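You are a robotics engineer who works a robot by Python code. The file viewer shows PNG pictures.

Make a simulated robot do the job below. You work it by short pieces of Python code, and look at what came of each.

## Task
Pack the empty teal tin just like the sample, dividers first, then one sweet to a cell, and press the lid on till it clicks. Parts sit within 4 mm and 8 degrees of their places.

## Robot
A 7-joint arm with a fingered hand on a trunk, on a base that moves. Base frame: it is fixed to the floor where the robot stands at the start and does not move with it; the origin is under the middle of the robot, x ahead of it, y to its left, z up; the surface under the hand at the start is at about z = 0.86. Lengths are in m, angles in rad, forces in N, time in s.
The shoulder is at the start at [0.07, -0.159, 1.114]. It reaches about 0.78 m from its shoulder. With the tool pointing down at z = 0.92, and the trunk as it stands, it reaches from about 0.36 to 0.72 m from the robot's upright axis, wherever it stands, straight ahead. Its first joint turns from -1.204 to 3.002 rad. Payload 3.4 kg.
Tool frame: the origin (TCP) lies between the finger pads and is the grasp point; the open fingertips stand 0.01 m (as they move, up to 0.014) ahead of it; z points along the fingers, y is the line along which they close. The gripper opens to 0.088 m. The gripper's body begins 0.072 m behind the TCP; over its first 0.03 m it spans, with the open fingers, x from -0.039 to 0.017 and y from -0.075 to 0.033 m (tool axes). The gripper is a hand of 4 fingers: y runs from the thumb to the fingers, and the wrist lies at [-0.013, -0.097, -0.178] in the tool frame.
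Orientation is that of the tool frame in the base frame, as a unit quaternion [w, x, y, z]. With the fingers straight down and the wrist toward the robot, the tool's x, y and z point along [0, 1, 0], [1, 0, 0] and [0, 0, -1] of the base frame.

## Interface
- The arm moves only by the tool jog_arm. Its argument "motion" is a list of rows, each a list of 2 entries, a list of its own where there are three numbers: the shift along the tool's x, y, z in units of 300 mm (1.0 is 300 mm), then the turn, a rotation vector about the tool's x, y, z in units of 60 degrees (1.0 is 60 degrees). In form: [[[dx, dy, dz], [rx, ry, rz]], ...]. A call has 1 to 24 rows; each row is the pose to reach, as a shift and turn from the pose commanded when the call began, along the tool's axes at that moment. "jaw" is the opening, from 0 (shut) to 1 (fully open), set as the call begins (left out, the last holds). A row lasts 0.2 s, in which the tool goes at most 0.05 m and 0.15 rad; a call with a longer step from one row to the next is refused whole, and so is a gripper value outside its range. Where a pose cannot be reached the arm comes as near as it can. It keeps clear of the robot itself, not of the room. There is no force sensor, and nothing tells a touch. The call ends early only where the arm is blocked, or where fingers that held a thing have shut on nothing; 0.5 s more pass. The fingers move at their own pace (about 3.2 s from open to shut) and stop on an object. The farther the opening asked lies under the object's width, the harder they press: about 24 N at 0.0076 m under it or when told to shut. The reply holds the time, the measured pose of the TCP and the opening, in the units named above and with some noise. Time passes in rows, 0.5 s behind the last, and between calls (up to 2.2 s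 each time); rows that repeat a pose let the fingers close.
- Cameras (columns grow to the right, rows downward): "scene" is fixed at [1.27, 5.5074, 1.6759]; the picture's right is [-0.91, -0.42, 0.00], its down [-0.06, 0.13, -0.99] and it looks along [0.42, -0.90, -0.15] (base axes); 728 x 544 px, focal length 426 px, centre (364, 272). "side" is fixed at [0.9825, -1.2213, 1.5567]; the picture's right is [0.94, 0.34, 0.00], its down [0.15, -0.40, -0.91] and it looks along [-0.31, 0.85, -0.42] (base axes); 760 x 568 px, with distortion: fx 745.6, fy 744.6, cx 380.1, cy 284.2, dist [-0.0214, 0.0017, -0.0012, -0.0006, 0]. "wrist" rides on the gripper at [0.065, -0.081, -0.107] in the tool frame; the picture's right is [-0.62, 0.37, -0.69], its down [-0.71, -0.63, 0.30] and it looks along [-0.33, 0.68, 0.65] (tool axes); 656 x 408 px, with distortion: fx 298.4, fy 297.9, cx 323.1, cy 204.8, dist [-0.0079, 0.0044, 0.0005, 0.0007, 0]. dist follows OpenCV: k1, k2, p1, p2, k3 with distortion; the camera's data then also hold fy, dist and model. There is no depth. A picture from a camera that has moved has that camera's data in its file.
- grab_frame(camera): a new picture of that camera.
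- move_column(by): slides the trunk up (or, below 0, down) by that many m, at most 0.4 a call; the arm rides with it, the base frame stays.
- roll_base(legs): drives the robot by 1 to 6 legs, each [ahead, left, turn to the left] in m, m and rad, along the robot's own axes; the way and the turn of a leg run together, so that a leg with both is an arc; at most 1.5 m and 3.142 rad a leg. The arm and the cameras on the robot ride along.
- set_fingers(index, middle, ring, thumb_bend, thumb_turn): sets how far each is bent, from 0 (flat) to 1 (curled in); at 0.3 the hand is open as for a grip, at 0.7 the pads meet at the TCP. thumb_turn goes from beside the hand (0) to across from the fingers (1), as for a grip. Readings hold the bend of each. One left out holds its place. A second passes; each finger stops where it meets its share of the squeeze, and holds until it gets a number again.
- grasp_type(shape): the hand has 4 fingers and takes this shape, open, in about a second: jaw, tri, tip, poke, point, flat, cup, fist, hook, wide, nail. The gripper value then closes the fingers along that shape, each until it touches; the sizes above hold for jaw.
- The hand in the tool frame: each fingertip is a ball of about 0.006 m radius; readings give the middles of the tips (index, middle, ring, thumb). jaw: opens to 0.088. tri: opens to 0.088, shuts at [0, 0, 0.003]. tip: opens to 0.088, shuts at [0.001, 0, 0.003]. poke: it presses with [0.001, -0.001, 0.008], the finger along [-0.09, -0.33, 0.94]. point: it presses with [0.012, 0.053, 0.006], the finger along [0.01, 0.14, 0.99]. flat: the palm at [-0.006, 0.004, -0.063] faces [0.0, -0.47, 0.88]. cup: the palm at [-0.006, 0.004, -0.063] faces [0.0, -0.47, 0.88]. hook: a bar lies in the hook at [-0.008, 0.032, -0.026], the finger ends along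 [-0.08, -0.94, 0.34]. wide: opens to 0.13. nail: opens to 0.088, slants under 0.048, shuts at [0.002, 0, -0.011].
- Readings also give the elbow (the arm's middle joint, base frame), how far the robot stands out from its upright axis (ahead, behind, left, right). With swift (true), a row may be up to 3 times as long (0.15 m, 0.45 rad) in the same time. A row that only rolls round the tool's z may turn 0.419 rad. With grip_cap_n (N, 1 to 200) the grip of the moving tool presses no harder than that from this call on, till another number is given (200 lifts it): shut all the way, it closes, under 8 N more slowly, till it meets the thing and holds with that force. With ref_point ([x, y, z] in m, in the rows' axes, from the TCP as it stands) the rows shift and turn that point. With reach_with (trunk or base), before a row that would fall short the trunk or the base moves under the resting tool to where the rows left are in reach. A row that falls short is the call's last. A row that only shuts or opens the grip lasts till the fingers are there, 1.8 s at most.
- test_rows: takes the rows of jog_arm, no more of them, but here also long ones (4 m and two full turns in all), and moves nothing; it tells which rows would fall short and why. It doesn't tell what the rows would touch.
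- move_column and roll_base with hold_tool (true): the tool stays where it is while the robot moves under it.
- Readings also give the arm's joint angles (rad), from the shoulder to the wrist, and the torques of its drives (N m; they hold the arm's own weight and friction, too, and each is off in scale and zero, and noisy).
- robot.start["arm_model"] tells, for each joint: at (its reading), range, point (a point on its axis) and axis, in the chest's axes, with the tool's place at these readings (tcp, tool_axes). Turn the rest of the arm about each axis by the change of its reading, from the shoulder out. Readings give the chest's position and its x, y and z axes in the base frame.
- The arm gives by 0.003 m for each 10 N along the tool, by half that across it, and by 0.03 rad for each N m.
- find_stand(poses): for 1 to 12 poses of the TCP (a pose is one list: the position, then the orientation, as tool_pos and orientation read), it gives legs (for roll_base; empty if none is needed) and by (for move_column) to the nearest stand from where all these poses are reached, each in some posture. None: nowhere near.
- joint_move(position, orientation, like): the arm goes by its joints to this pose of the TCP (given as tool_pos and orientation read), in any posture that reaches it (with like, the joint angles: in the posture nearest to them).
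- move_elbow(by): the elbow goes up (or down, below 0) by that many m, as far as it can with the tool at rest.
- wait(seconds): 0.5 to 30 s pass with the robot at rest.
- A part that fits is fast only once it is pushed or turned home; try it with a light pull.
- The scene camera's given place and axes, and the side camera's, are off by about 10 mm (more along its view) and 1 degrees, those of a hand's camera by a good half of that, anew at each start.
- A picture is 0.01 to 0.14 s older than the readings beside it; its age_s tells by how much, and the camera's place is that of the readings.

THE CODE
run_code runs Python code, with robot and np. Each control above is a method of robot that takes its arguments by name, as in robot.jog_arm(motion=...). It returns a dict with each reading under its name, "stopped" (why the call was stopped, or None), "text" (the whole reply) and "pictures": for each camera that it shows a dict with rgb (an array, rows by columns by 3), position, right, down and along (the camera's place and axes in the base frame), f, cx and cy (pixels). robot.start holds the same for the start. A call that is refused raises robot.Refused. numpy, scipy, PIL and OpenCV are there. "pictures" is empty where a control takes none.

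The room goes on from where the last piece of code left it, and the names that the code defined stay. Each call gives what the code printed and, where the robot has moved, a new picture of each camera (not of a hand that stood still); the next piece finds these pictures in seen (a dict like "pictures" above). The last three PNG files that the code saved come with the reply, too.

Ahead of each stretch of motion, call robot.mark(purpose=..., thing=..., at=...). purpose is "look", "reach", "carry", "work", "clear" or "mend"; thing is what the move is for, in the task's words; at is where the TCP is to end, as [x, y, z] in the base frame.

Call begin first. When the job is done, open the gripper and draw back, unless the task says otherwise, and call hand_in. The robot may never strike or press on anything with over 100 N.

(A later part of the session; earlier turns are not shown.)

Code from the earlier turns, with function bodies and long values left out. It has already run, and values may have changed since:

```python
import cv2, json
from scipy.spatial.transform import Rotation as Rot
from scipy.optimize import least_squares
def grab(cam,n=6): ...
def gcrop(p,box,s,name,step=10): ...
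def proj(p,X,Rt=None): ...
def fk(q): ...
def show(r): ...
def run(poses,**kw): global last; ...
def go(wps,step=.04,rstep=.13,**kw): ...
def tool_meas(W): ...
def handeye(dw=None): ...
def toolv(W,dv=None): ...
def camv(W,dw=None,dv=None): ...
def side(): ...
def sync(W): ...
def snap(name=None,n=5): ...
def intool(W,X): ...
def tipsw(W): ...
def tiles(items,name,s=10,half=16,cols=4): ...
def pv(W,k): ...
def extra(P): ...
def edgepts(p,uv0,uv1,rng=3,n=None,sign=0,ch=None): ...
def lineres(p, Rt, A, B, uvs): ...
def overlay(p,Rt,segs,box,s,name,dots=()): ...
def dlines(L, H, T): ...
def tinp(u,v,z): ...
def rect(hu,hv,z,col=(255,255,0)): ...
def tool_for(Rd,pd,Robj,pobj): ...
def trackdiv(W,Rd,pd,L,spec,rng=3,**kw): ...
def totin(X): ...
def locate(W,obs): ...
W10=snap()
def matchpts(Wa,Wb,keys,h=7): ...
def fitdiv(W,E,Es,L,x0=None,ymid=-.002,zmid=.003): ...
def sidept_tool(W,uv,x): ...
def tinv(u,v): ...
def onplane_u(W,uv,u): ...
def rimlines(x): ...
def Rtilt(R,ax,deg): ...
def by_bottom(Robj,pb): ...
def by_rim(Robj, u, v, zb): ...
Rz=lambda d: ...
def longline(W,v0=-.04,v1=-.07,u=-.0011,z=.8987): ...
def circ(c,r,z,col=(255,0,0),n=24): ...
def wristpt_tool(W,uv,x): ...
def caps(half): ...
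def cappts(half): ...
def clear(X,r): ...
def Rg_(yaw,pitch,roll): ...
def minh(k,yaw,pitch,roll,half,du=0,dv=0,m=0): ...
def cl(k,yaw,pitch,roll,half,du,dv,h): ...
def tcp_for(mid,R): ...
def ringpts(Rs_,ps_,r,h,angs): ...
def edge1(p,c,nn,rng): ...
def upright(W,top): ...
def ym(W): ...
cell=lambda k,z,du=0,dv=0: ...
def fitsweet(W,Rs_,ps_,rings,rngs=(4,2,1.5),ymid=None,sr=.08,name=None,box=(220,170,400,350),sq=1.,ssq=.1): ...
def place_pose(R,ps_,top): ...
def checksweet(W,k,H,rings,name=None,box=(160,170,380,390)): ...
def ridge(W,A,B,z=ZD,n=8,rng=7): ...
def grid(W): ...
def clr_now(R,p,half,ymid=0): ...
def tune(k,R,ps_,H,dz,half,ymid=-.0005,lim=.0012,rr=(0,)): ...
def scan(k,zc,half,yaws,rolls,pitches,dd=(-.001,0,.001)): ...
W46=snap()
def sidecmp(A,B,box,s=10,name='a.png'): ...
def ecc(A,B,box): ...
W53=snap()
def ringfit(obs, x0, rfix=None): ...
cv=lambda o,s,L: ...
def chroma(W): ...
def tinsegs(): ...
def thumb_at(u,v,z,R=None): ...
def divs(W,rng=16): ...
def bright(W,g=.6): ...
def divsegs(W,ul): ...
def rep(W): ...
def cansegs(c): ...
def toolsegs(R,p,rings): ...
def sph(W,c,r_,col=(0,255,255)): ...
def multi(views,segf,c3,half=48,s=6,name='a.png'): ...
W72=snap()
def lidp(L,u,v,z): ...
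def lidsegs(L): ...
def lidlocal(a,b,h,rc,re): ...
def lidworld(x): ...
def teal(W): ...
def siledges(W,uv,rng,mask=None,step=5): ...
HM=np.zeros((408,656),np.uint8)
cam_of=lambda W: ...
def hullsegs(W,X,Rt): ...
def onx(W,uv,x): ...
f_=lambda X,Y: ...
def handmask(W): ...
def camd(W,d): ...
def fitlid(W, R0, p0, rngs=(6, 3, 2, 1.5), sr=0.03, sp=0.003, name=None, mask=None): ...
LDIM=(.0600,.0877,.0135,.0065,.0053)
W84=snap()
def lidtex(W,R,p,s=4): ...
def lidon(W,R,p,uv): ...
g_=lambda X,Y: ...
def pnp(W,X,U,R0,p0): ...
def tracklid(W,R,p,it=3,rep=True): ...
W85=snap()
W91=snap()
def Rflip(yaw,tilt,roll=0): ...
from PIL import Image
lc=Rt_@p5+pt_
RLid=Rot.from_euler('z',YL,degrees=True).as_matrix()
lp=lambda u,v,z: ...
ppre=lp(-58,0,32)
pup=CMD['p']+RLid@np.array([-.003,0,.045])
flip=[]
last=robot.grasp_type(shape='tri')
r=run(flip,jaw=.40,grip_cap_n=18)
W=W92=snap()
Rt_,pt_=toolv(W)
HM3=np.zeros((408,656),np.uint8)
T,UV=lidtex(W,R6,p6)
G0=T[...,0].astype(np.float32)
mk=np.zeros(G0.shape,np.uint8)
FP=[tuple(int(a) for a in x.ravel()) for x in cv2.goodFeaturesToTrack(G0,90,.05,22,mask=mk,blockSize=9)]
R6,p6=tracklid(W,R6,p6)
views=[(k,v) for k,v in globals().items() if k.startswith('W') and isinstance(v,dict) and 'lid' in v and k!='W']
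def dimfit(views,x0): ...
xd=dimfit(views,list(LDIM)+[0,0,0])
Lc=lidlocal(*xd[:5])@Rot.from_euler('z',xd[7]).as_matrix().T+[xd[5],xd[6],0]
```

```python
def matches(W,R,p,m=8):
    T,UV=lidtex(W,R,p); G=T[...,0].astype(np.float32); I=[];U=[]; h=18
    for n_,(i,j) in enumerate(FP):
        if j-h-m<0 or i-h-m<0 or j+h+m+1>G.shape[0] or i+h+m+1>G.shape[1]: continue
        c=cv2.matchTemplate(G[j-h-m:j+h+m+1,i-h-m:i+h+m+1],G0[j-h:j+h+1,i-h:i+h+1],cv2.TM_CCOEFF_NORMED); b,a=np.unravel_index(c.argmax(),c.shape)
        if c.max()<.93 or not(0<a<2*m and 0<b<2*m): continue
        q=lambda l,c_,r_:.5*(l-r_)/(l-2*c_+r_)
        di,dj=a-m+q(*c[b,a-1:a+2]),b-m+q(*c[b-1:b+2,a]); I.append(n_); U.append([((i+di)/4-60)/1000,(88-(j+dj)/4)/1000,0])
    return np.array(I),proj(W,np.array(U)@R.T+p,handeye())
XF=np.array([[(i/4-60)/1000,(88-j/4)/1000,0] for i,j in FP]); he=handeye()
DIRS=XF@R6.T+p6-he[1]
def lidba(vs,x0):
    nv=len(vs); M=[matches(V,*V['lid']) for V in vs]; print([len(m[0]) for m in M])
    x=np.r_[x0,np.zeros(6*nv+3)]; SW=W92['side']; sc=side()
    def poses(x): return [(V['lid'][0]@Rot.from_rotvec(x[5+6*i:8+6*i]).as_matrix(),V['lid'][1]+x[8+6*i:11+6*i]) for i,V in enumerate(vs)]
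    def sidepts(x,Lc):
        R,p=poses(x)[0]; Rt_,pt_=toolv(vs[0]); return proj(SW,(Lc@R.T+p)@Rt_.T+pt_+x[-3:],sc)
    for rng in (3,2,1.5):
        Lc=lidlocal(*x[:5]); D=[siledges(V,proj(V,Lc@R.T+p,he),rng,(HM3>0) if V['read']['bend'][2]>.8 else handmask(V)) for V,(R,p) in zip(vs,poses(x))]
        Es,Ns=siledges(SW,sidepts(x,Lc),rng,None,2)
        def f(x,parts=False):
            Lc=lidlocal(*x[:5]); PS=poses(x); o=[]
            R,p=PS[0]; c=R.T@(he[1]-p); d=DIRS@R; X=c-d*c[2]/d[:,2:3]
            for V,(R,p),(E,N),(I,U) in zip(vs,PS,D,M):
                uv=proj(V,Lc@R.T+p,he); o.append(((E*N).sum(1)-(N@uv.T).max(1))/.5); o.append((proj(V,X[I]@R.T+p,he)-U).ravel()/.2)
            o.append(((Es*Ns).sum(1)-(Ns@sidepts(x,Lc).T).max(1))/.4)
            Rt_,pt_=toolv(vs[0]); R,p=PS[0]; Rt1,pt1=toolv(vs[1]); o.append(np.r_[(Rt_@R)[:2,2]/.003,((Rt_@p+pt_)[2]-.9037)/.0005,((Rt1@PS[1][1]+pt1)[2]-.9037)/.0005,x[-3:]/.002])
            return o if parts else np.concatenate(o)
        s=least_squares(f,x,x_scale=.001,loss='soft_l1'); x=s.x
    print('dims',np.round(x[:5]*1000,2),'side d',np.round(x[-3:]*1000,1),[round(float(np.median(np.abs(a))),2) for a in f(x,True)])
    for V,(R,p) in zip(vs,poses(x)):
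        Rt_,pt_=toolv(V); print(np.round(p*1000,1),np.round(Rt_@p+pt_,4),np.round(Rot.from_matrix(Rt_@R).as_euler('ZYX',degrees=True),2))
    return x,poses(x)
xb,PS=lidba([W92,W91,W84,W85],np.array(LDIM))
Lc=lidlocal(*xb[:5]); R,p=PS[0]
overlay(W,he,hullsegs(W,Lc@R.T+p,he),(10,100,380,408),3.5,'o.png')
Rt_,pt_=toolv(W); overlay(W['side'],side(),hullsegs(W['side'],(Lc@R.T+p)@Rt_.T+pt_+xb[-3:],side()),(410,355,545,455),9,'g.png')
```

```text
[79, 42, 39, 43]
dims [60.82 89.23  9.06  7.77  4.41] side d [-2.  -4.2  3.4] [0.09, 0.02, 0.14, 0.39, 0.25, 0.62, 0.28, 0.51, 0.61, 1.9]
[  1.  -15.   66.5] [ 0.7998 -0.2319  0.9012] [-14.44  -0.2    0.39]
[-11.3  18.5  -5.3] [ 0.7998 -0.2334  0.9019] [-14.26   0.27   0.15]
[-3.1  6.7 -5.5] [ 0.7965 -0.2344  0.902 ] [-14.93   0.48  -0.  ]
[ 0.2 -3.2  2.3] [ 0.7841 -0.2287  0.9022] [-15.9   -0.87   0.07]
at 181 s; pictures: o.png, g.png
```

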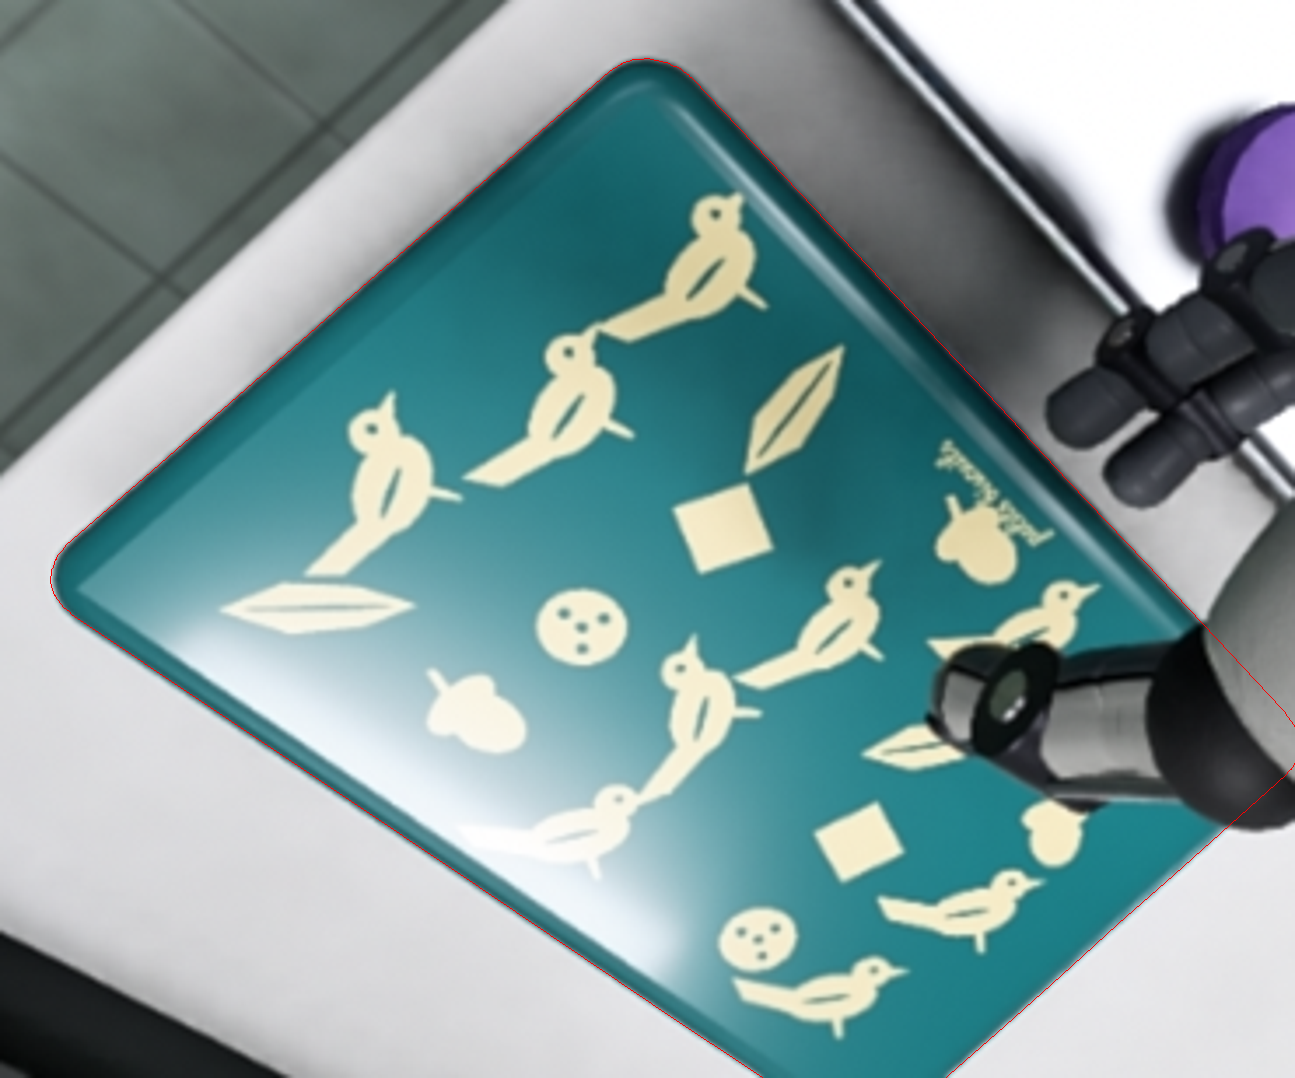

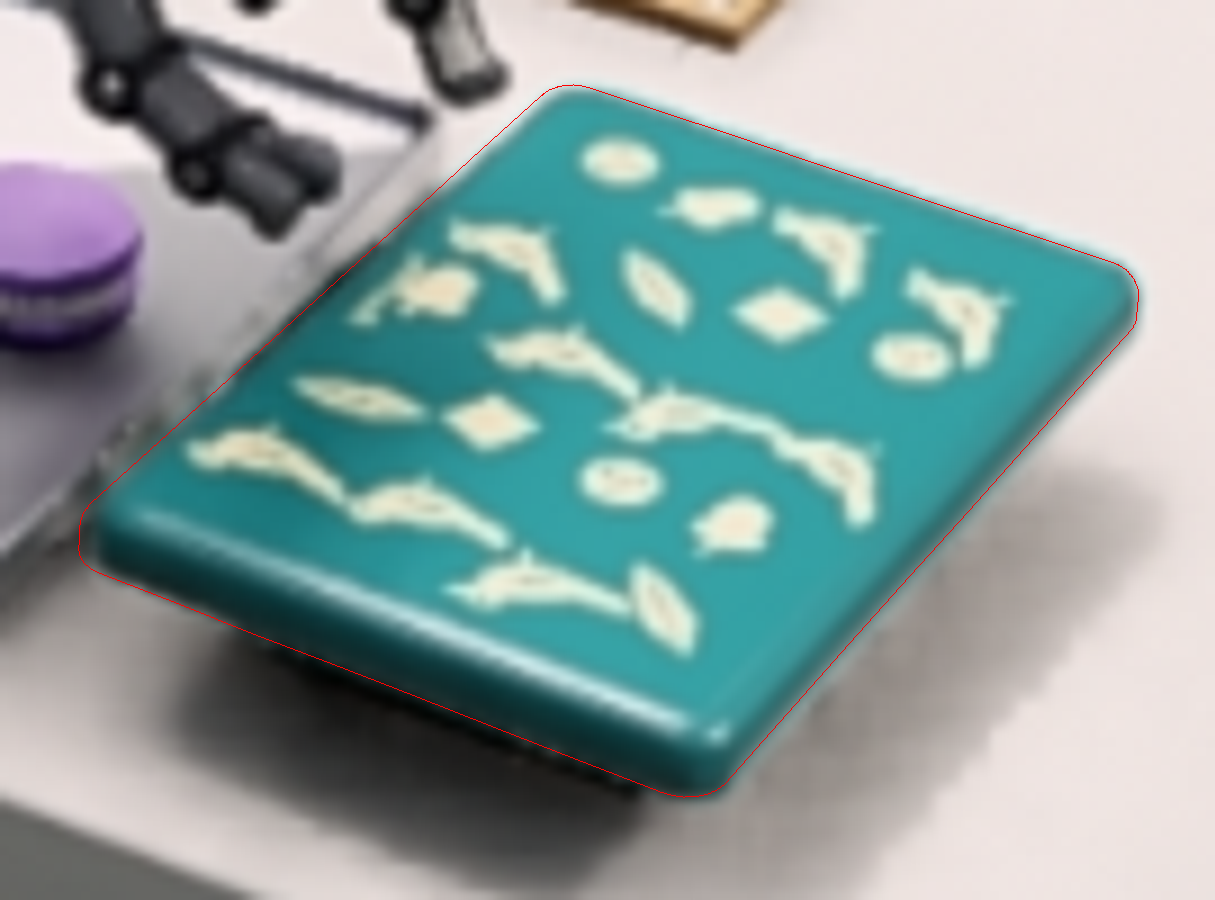

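```python
def lidlocal2(a,b,h,rc,re,rb):
    X=[]; S=np.radians(np.linspace(0,90,7))
    prof=[(re*(1-np.cos(s)),-re*(1-np.sin(s))) for s in S]+[(rb*(1-np.cos(s)),-h+rb*(1-np.sin(s))) for s in S]
    for k,(su,sv) in enumerate(((1,1),(-1,1),(-1,-1),(1,-1))):
        for t in np.radians(90*k+np.linspace(0,90,7)):
            for ins,z in prof: X.append((su*(a-rc)+(rc-ins)*np.cos(t),sv*(b-rc)+(rc-ins)*np.sin(t),z))
    return np.array(X)
def lidba2(vs,x0):
    nv=len(vs); M=[matches(V,*V['lid']) for V in vs]; nd=6
    x=np.r_[x0,np.zeros(6*nv+3)]; SW=W92['side']; sc=side()
    def poses(x): return [(V['lid'][0]@Rot.from_rotvec(x[nd+6*i:nd+3+6*i]).as_matrix(),V['lid'][1]+x[nd+3+6*i:nd+6+6*i]) for i,V in enumerate(vs)]
    def sidepts(x,Lc):
        R,p=poses(x)[0]; Rt_,pt_=toolv(vs[0]); return proj(SW,(Lc@R.T+p)@Rt_.T+pt_+x[-3:],sc)
    for rng in (3,2,1.5):
        Lc=lidlocal2(*x[:nd]); D=[siledges(V,proj(V,Lc@R.T+p,he),rng,(HM3>0) if V['read']['bend'][2]>.8 else handmask(V)) for V,(R,p) in zip(vs,poses(x))]
        Es,Ns=siledges(SW,sidepts(x,Lc),rng,None,2)
        def f(x,parts=False):
            Lc=lidlocal2(*x[:nd]); PS=poses(x); o=[]
            R,p=PS[0]; c=R.T@(he[1]-p); d=DIRS@R; X=c-d*c[2]/d[:,2:3]
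            for V,(R,p),(E,N),(I,U) in zip(vs,PS,D,M):
                uv=proj(V,Lc@R.T+p,he); o.append(((E*N).sum(1)-(N@uv.T).max(1))/.5); o.append((proj(V,X[I]@R.T+p,he)-U).ravel()/.2)
            o.append(((Es*Ns).sum(1)-(Ns@sidepts(x,Lc).T).max(1))/.4)
            o.append((sidepts(x,np.array([lidon(W92,*PS[0],u) for u in PW]))-PSIDE).ravel()/.15)
            Rt_,pt_=toolv(vs[0]); R,p=PS[0]; Rt1,pt1=toolv(vs[1]); o.append(np.r_[(Rt_@R)[:2,2]/.003,x[-3:]/.002,np.repeat([((Rt_@p+pt_)[2]-.9037)/.0005,((Rt1@PS[1][1]+pt1)[2]-.9037)/.0005],5)])
            return o if parts else np.concatenate(o)
        s=least_squares(f,x,x_scale=.001,loss='soft_l1'); x=s.x
    print('dims',np.round(x[:nd]*1000,2),'side d',np.round(x[-3:]*1000,1),[round(float(np.median(np.abs(a))),2) for a in f(x,True)])
    for V,(R,p) in zip(vs,poses(x)):
        Rt_,pt_=toolv(V); print(np.round(p*1000,1),np.round(Rt_@p+pt_,4),np.round(Rot.from_matrix(Rt_@R).as_euler('ZYX',degrees=True),2))
    return x,poses(x),Es
PW=np.array([(582,627),(723,524),(860,843),(758,938)])/3.5+[10,100]-.5
PSIDE=np.array([(621,481),(490,422),(780,315),(912,357)])/9+[410,355]-.5
xb,PS,Es=lidba2([W92,W91,W84,W85],np.r_[.06,.0877,.014,.007,.005,.004])
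Lc=lidlocal2(*xb[:6]); R,p=PS[0]
overlay(W,he,hullsegs(W,Lc@R.T+p,he),(10,100,380,408),3.5,'o.png')
Rt_,pt_=toolv(W); overlay(W['side'],side(),hullsegs(W['side'],(Lc@R.T+p)@Rt_.T+pt_+xb[-3:],side()),(410,355,545,455),9,'g.png',Es)
SS=grab('side',30); a=(255*(SS['rgb']/255.)**.5).astype(np.uint8); gcrop(a,(410,395,510,460),13,'s.png')
```

```text
dims [60.14 87.96 19.48  8.03  4.57 13.08] side d [ 0.1  0.2 -0.2] [0.16, 0.02, 0.08, 0.44, 0.15, 0.35, 0.32, 0.47, 0.53, 1.0, 0.39]
[  1.9 -16.1  63.8] [ 0.7984 -0.2325  0.9039] [-14.45  -0.01   0.27]
[-10.1  17.   -6.7] [ 0.7988 -0.2319  0.9035] [-14.34   0.23   0.03]
[-2.   5.3 -6.9] [ 0.7956 -0.2331  0.9036] [-14.91   0.35  -0.13]
[ 1.2 -4.3  0.8] [ 0.7834 -0.2274  0.9038] [-15.96  -0.94  -0.09]
at 181 s; pictures: o.png, g.png, s.png
```

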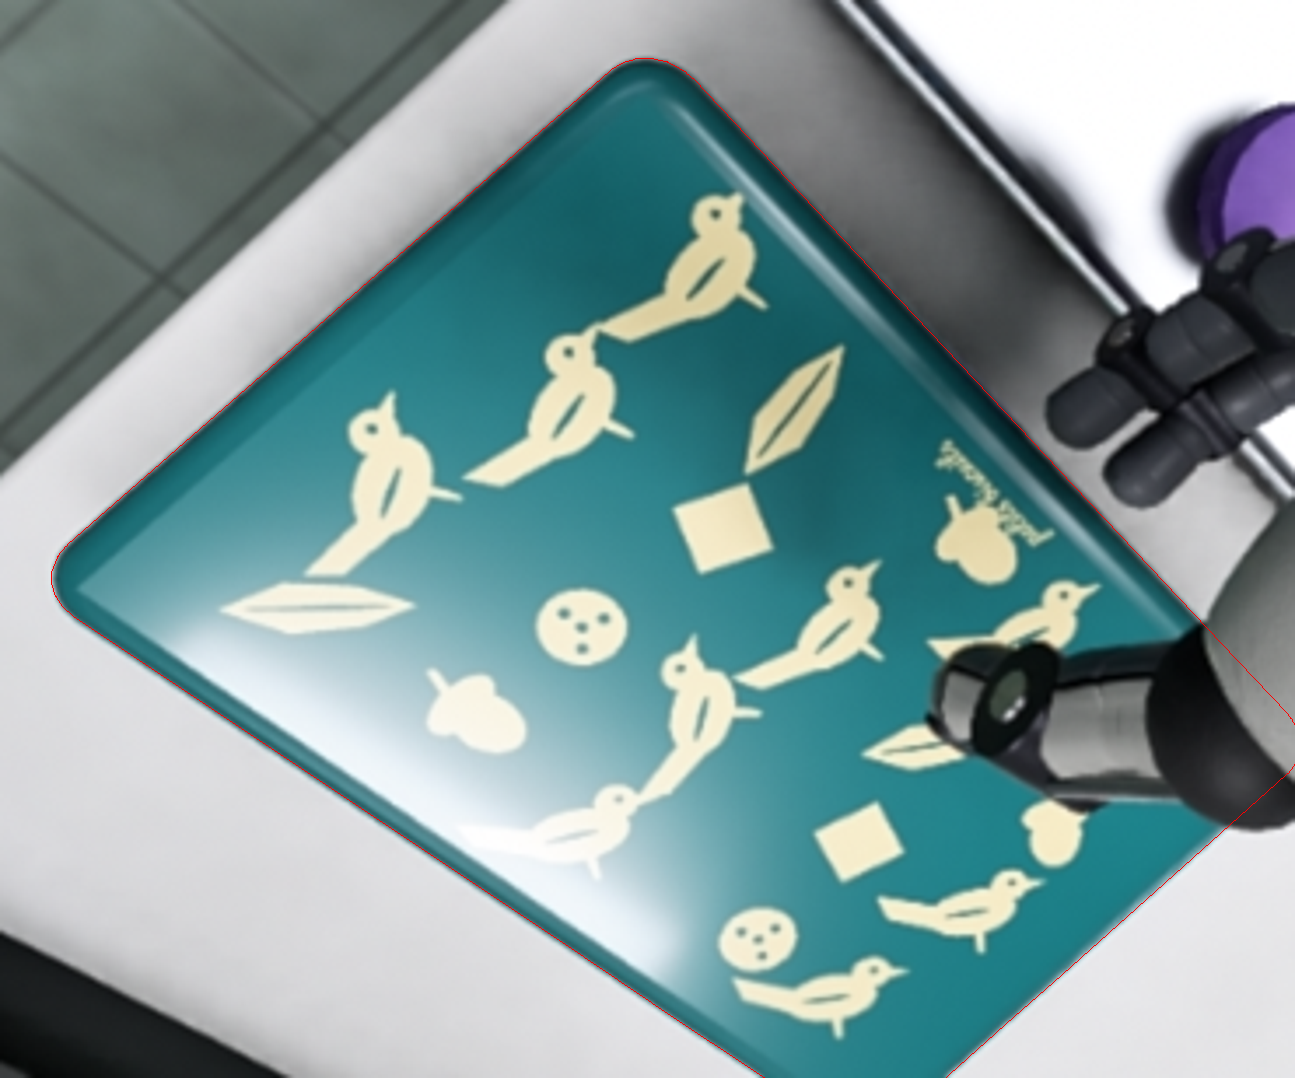

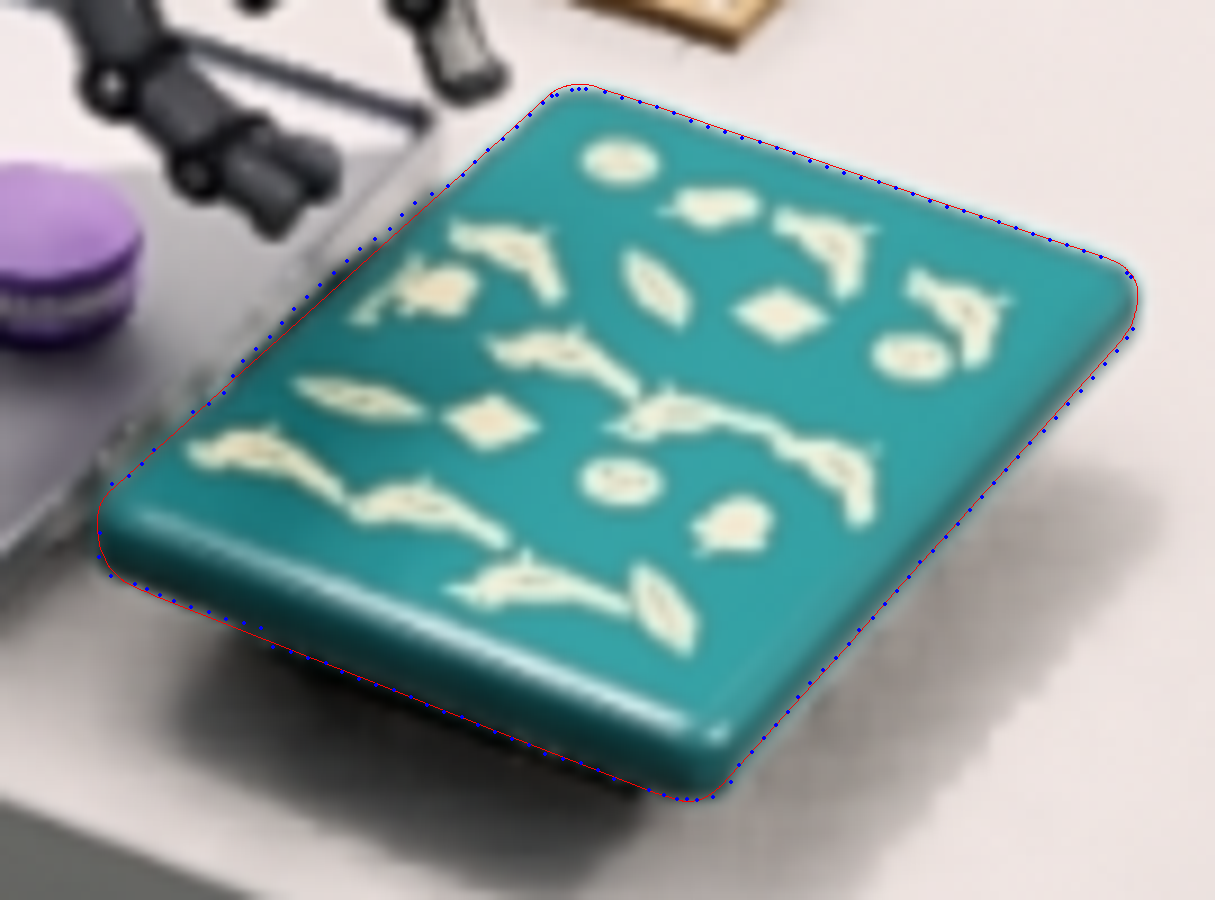

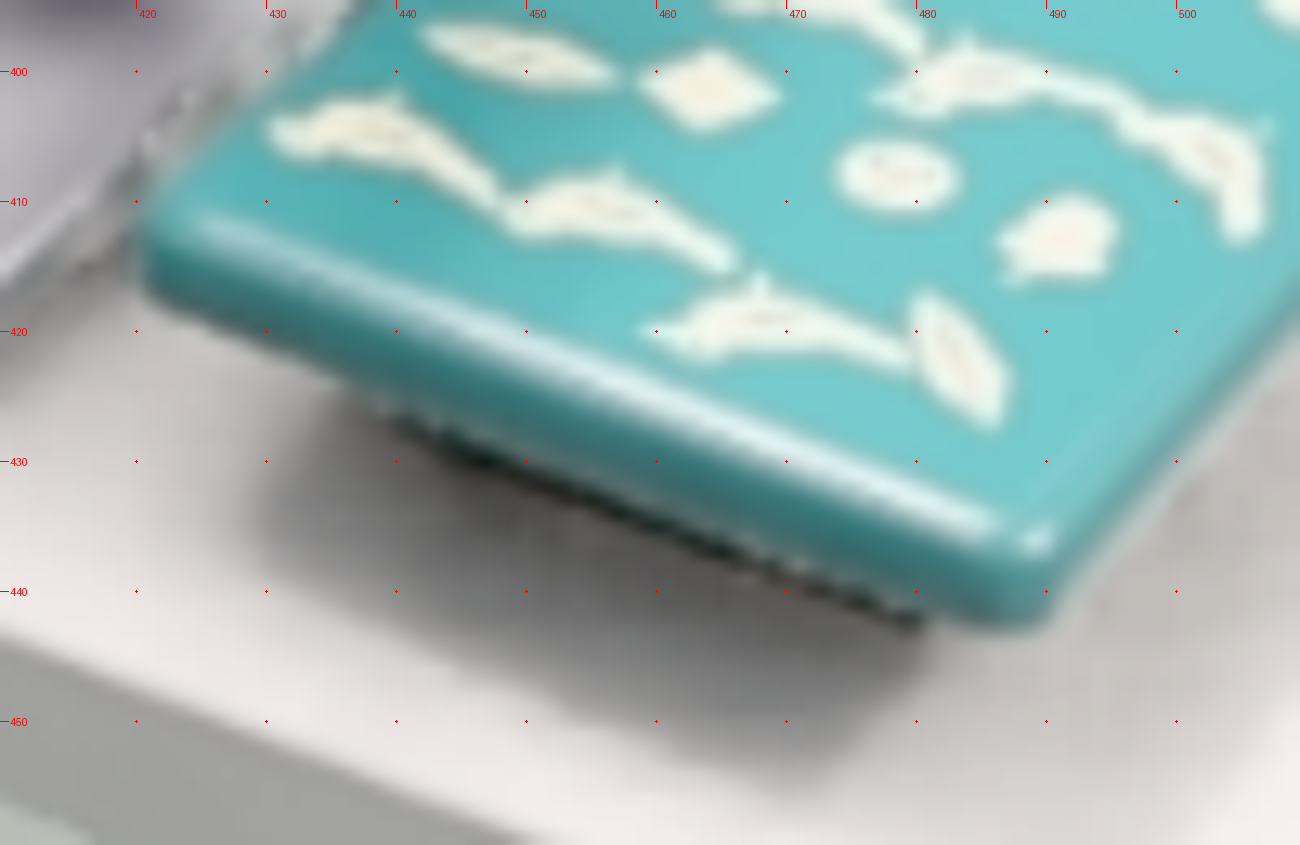

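```python
_ll2=lidlocal2
lidlocal2=lambda a,b,h,rc,re,rb: _ll2(a,b,h,rc,re,re)
xb,PS,Es=lidba2([W92,W91,W84,W85],np.r_[.06,.0877,.014,.007,.005,.004])
lidlocal2=_ll2
Lc=_ll2(*xb[:5],xb[4]); R,p=PS[0]
Rt_,pt_=toolv(W); overlay(W['side'],side(),hullsegs(W['side'],(Lc@R.T+p)@Rt_.T+pt_+xb[-3:],side()),(410,355,545,455),9,'g.png')
# earlier hand-camera views that saw the lid from low down
cands=[]
for k,V in list(globals().items()):
    if k.startswith('W') and k[1:].isdigit() and isinstance(V,dict) and 'rgb' in V:
        try:
            Rt=camv(V); c=(lc-Rt[1])@Rt[0]; uv=proj(V,lc,Rt)[0]
            if c[2]>0 and 0<uv[0]<656 and 0<uv[1]<408: cands.append((round(float(np.degrees(np.arcsin((Rt[1][2]-.895)/np.linalg.norm(c)))),1),k,uv.round().tolist(),round(float(np.linalg.norm(c)),2)))
        except Exception as e: pass
print(sorted(cands)[:20])
```

```text
dims [ 60.08  88.03  13.25   7.75   4.64 152.49] side d [ 0.4 -5.6  3.2] [0.15, 0.02, 0.24, 0.46, 0.22, 0.59, 0.26, 0.54, 0.61, 3.51, 0.5]
[  1.9 -16.1  64.1] [ 0.7986 -0.2325  0.9037] [-14.44  -0.09   0.41]
[-10.2  17.2  -6.7] [ 0.7989 -0.2321  0.9034] [-14.33   0.31   0.11]
[-2.1  5.5 -6.9] [ 0.7957 -0.2332  0.9036] [-14.95   0.47  -0.07]
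[ 1.1 -4.2  0.7] [ 0.7835 -0.2276  0.9038] [-15.92  -0.86   0.03]
[(8.7, 'W46', [430.0, 318.0], 0.42), (8.9, 'W47', [429.0, 319.0], 0.42), (11.5, 'W12', [485.0, 213.0], 0.48), (11.7, 'W10', [483.0, 213.0], 0.48), (11.7, 'W9', [484.0, 214.0], 0.48), (11.9, 'W11', [483.0, 214.0], 0.48), (12.3, 'W65', [476.0, 290.0], 0.41), (12.3, 'W66', [477.0, 290.0], 0.41), (13.8, 'W45', [399.0, 317.0], 0.43), (13.8, 'W72', [394.0, 73.0], 0.24), (13.9, 'W73', [394.0, 72.0], 0.24), (14.5, 'W8', [466.0, 218.0], 0.49), (14.8, 'W74', [368.0, 9.0], 0.44), (14.9, 'W14', [528.0, 338.0], 0.39), (15.1, 'W53', [421.0, 189.0], 0.28), (15.2, 'W54', [421.0, 192.0], 0.28), (15.2, 'W77', [368.0, 19.0], 0.44), (15.3, 'W78', [368.0, 19.0], 0.44), (15.6, 'W48', [381.0, 407.0], 0.43), (16.4, 'W4', [521.0, 361.0], 0.35)]
at 181 s; pictures: g.png
```

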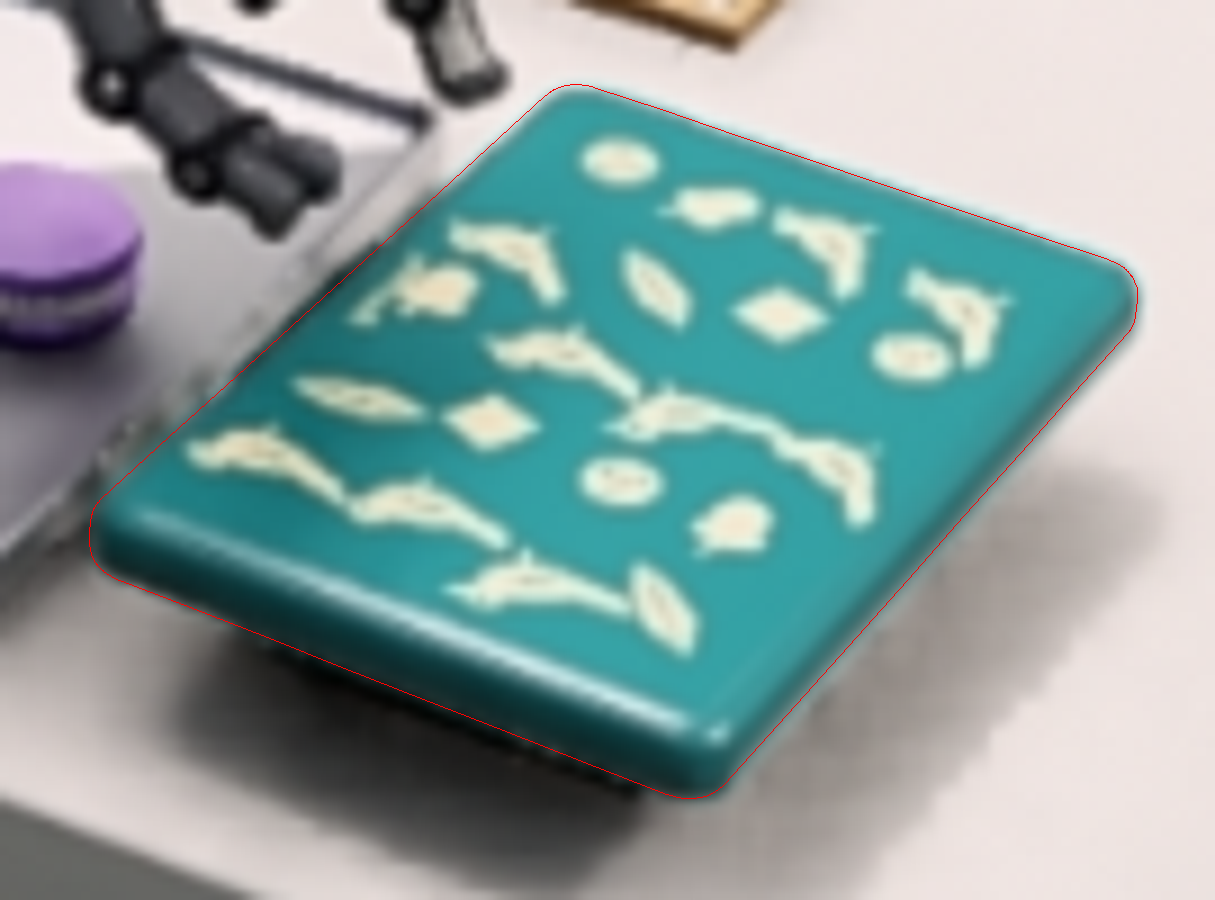

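```python
def rectview(V,center,wid=.24,hgt=.09,px=1500,gam=.6):
    Rt=camv(V); d=center-Rt[1]; d/=np.linalg.norm(d); r=np.cross(d,[0,0,1]); r/=np.linalg.norm(r); dn=np.cross(d,r)
    a,b=np.meshgrid(np.linspace(-wid/2,wid/2,px),np.linspace(-hgt/2,hgt/2,int(px*hgt/wid)))
    X=center+a.reshape(-1,1)*r+b.reshape(-1,1)*dn; uv=proj(V,X,Rt).astype(np.float32).reshape(*a.shape,2)
    return (255*(cv2.remap(V['rgb'],uv[...,0],uv[...,1],cv2.INTER_CUBIC)/255.)**gam).astype(np.uint8)
c=np.array([.7995,-.234,.888])
Image.fromarray(np.vstack([rectview(V,c) for V in (W72,W53)])).save('a.png')
Image.fromarray(np.vstack([rectview(V,c) for V in (W46,W10)])).save('b.png')
print(sorted(cands)[20:])
```

```text
[(16.6, 'W7', [451.0, 226.0], 0.49), (16.9, 'W64', [448.0, 296.0], 0.42), (17.1, 'W22', [501.0, 311.0], 0.41), (18.4, 'W13', [501.0, 340.0], 0.39), (19.4, 'W6', [464.0, 233.0], 0.49), (20.0, 'W3', [492.0, 363.0], 0.36), (20.0, 'W38', [553.0, 278.0], 0.31), (20.0, 'W39', [552.0, 278.0], 0.31), (20.2, 'W31', [485.0, 199.0], 0.32), (20.3, 'W30', [486.0, 199.0], 0.32), (20.6, 'W15', [484.0, 339.0], 0.4), (21.3, 'W52', [387.0, 199.0], 0.29), (22.2, 'W5', [478.0, 359.0], 0.37), (22.5, 'W71', [345.0, 85.0], 0.25), (24.4, 'W29', [430.0, 223.0], 0.34), (24.8, 'W37', [519.0, 286.0], 0.31), (25.8, 'W32', [454.0, 215.0], 0.33), (33.9, 'W2', [400.0, 336.0], 0.42), (44.1, 'W87', [352.0, 223.0], 0.16), (44.2, 'W88', [352.0, 223.0], 0.17), (44.8, 'W0', [319.0, 246.0], 0.57), (46.0, 'W91', [349.0, 241.0], 0.16), (46.1, 'W89', [343.0, 227.0], 0.17), (46.1, 'W90', [343.0, 228.0], 0.17), (46.4, 'W1', [325.0, 331.0], 0.56), (50.0, 'W83', [339.0, 237.0], 0.15), (50.5, 'W79', [312.0, 260.0], 0.16), (50.9, 'W84', [333.0, 240.0], 0.15), (52.4, 'W85', [326.0, 237.0], 0.16), (52.4, 'W86', [327.0, 239.0], 0.16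), (53.7, 'W82', [316.0, 247.0], 0.16), (55.2, 'W80', [309.0, 247.0], 0.17), (55.2, 'W81', [309.0, 247.0], 0.17), (64.4, 'W92', [230.0, 298.0], 0.19)]
at 181 s; pictures: a.png, b.png
```

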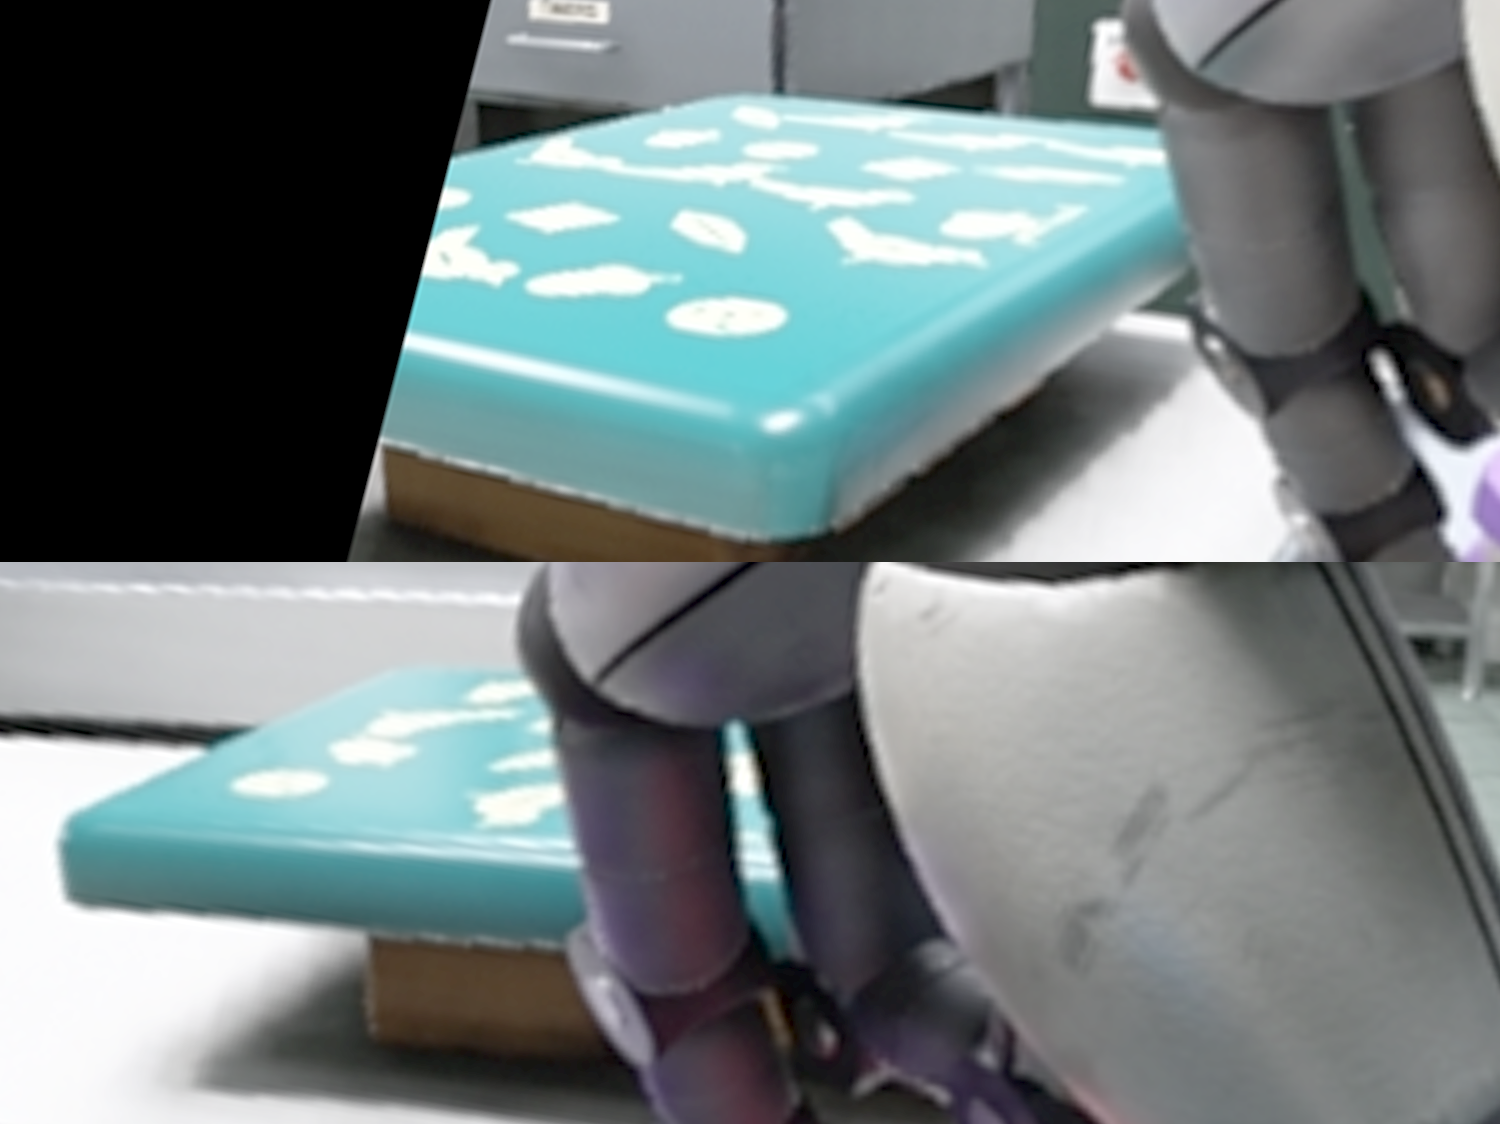

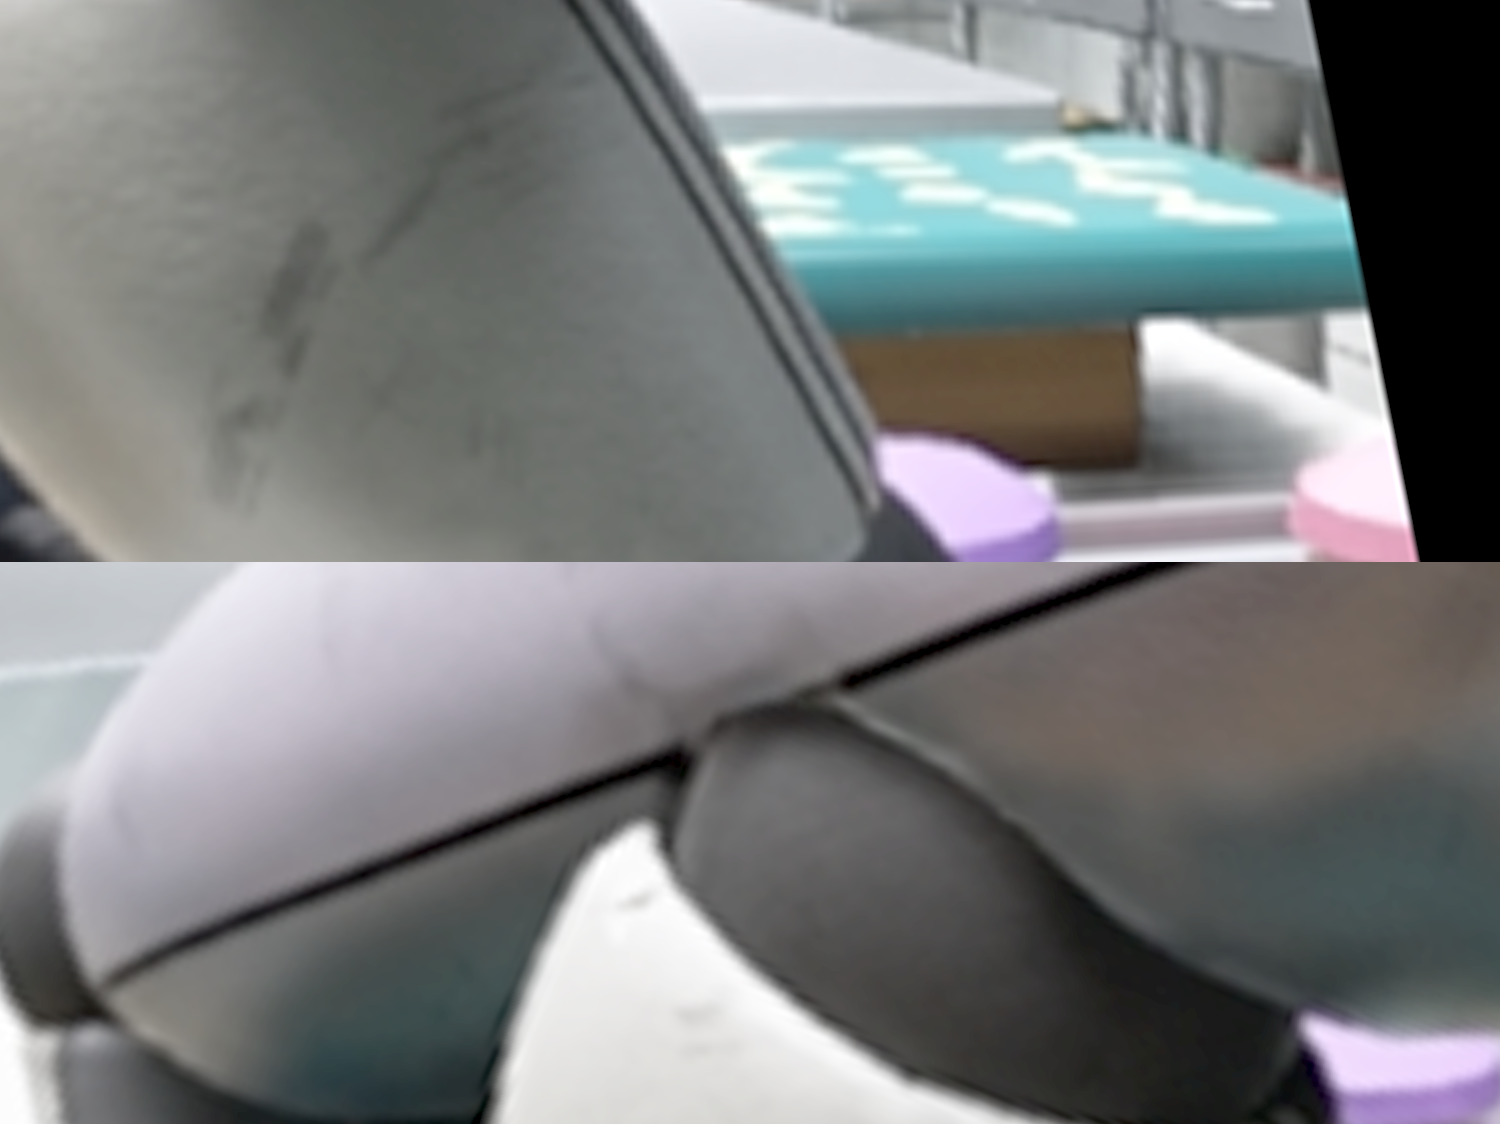

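```python
R6,p6=PS[0]; T,UV=lidtex(W,R6,p6); G0=T[...,0].astype(np.float32)
FP=[tuple(int(a) for a in x.ravel()) for x in cv2.goodFeaturesToTrack(G0,90,.05,22,mask=mk,blockSize=9)]
LDIM=(.0601,.088,.0138,.0077,.0046)
R6,p6=tracklid(W,R6,p6)
def fing(h,x):
    a=np.array([(13,3.5),(24,-6),(34.5,-26),(26,-72)]); b=np.array([(23,3.3),(32,-7.5),(39,-28.5),(26,-72)])
    c=a+(b-a)*(h-13)/10; return np.c_[np.full(4,x),c]/1000
F=np.vstack([fing(22.6,6.8),fing(23.8,-7.4)])
inl=lambda X:(np.atleast_2d(X)/1000)@R6.T+p6
segs=[(F[i],F[i+1],(255,0,0)) for i in (0,1,2,4,5,6)]
th=np.radians(np.arange(0,361,15)); C=inl(np.c_[-130.5+20*np.cos(th),9+20*np.sin(th),np.full(th.size,-18.)]); segs+=[(C[i],C[i+1],(0,255,0)) for i in range(len(C)-1)]
segs.append((inl([-91,-80,-30.7])[0],inl([-91,80,-30.7])[0],(0,255,0)))
overlay(bright(W),he,segs,(280,110,460,260),7,'o.png',proj(W,F,he))
Rt_,pt_=toolv(W); tb=lambda X:X@Rt_.T+pt_
overlay(W['side'],side(),[(tb(a),tb(b),c) for a,b,c in segs],(390,325,480,410),12,'g.png',proj(W['side'],tb(F),side()))
```

```text
lid in tool mm [  1.9 -16.1  64.1] base [ 0.7986 -0.2325  0.9037] yaw,pitch(v),roll(u) deg [-14.44  -0.09   0.4 ] n 78 res 0.0
 tips in lid [[-69.9, -4.6, 13.8], [-71.9, 9.6, 13.9], [-86.7, 23.1, 70.1], [-38.2, 1.8, 47.7]]
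at 181 s; pictures: o.png, g.png
```

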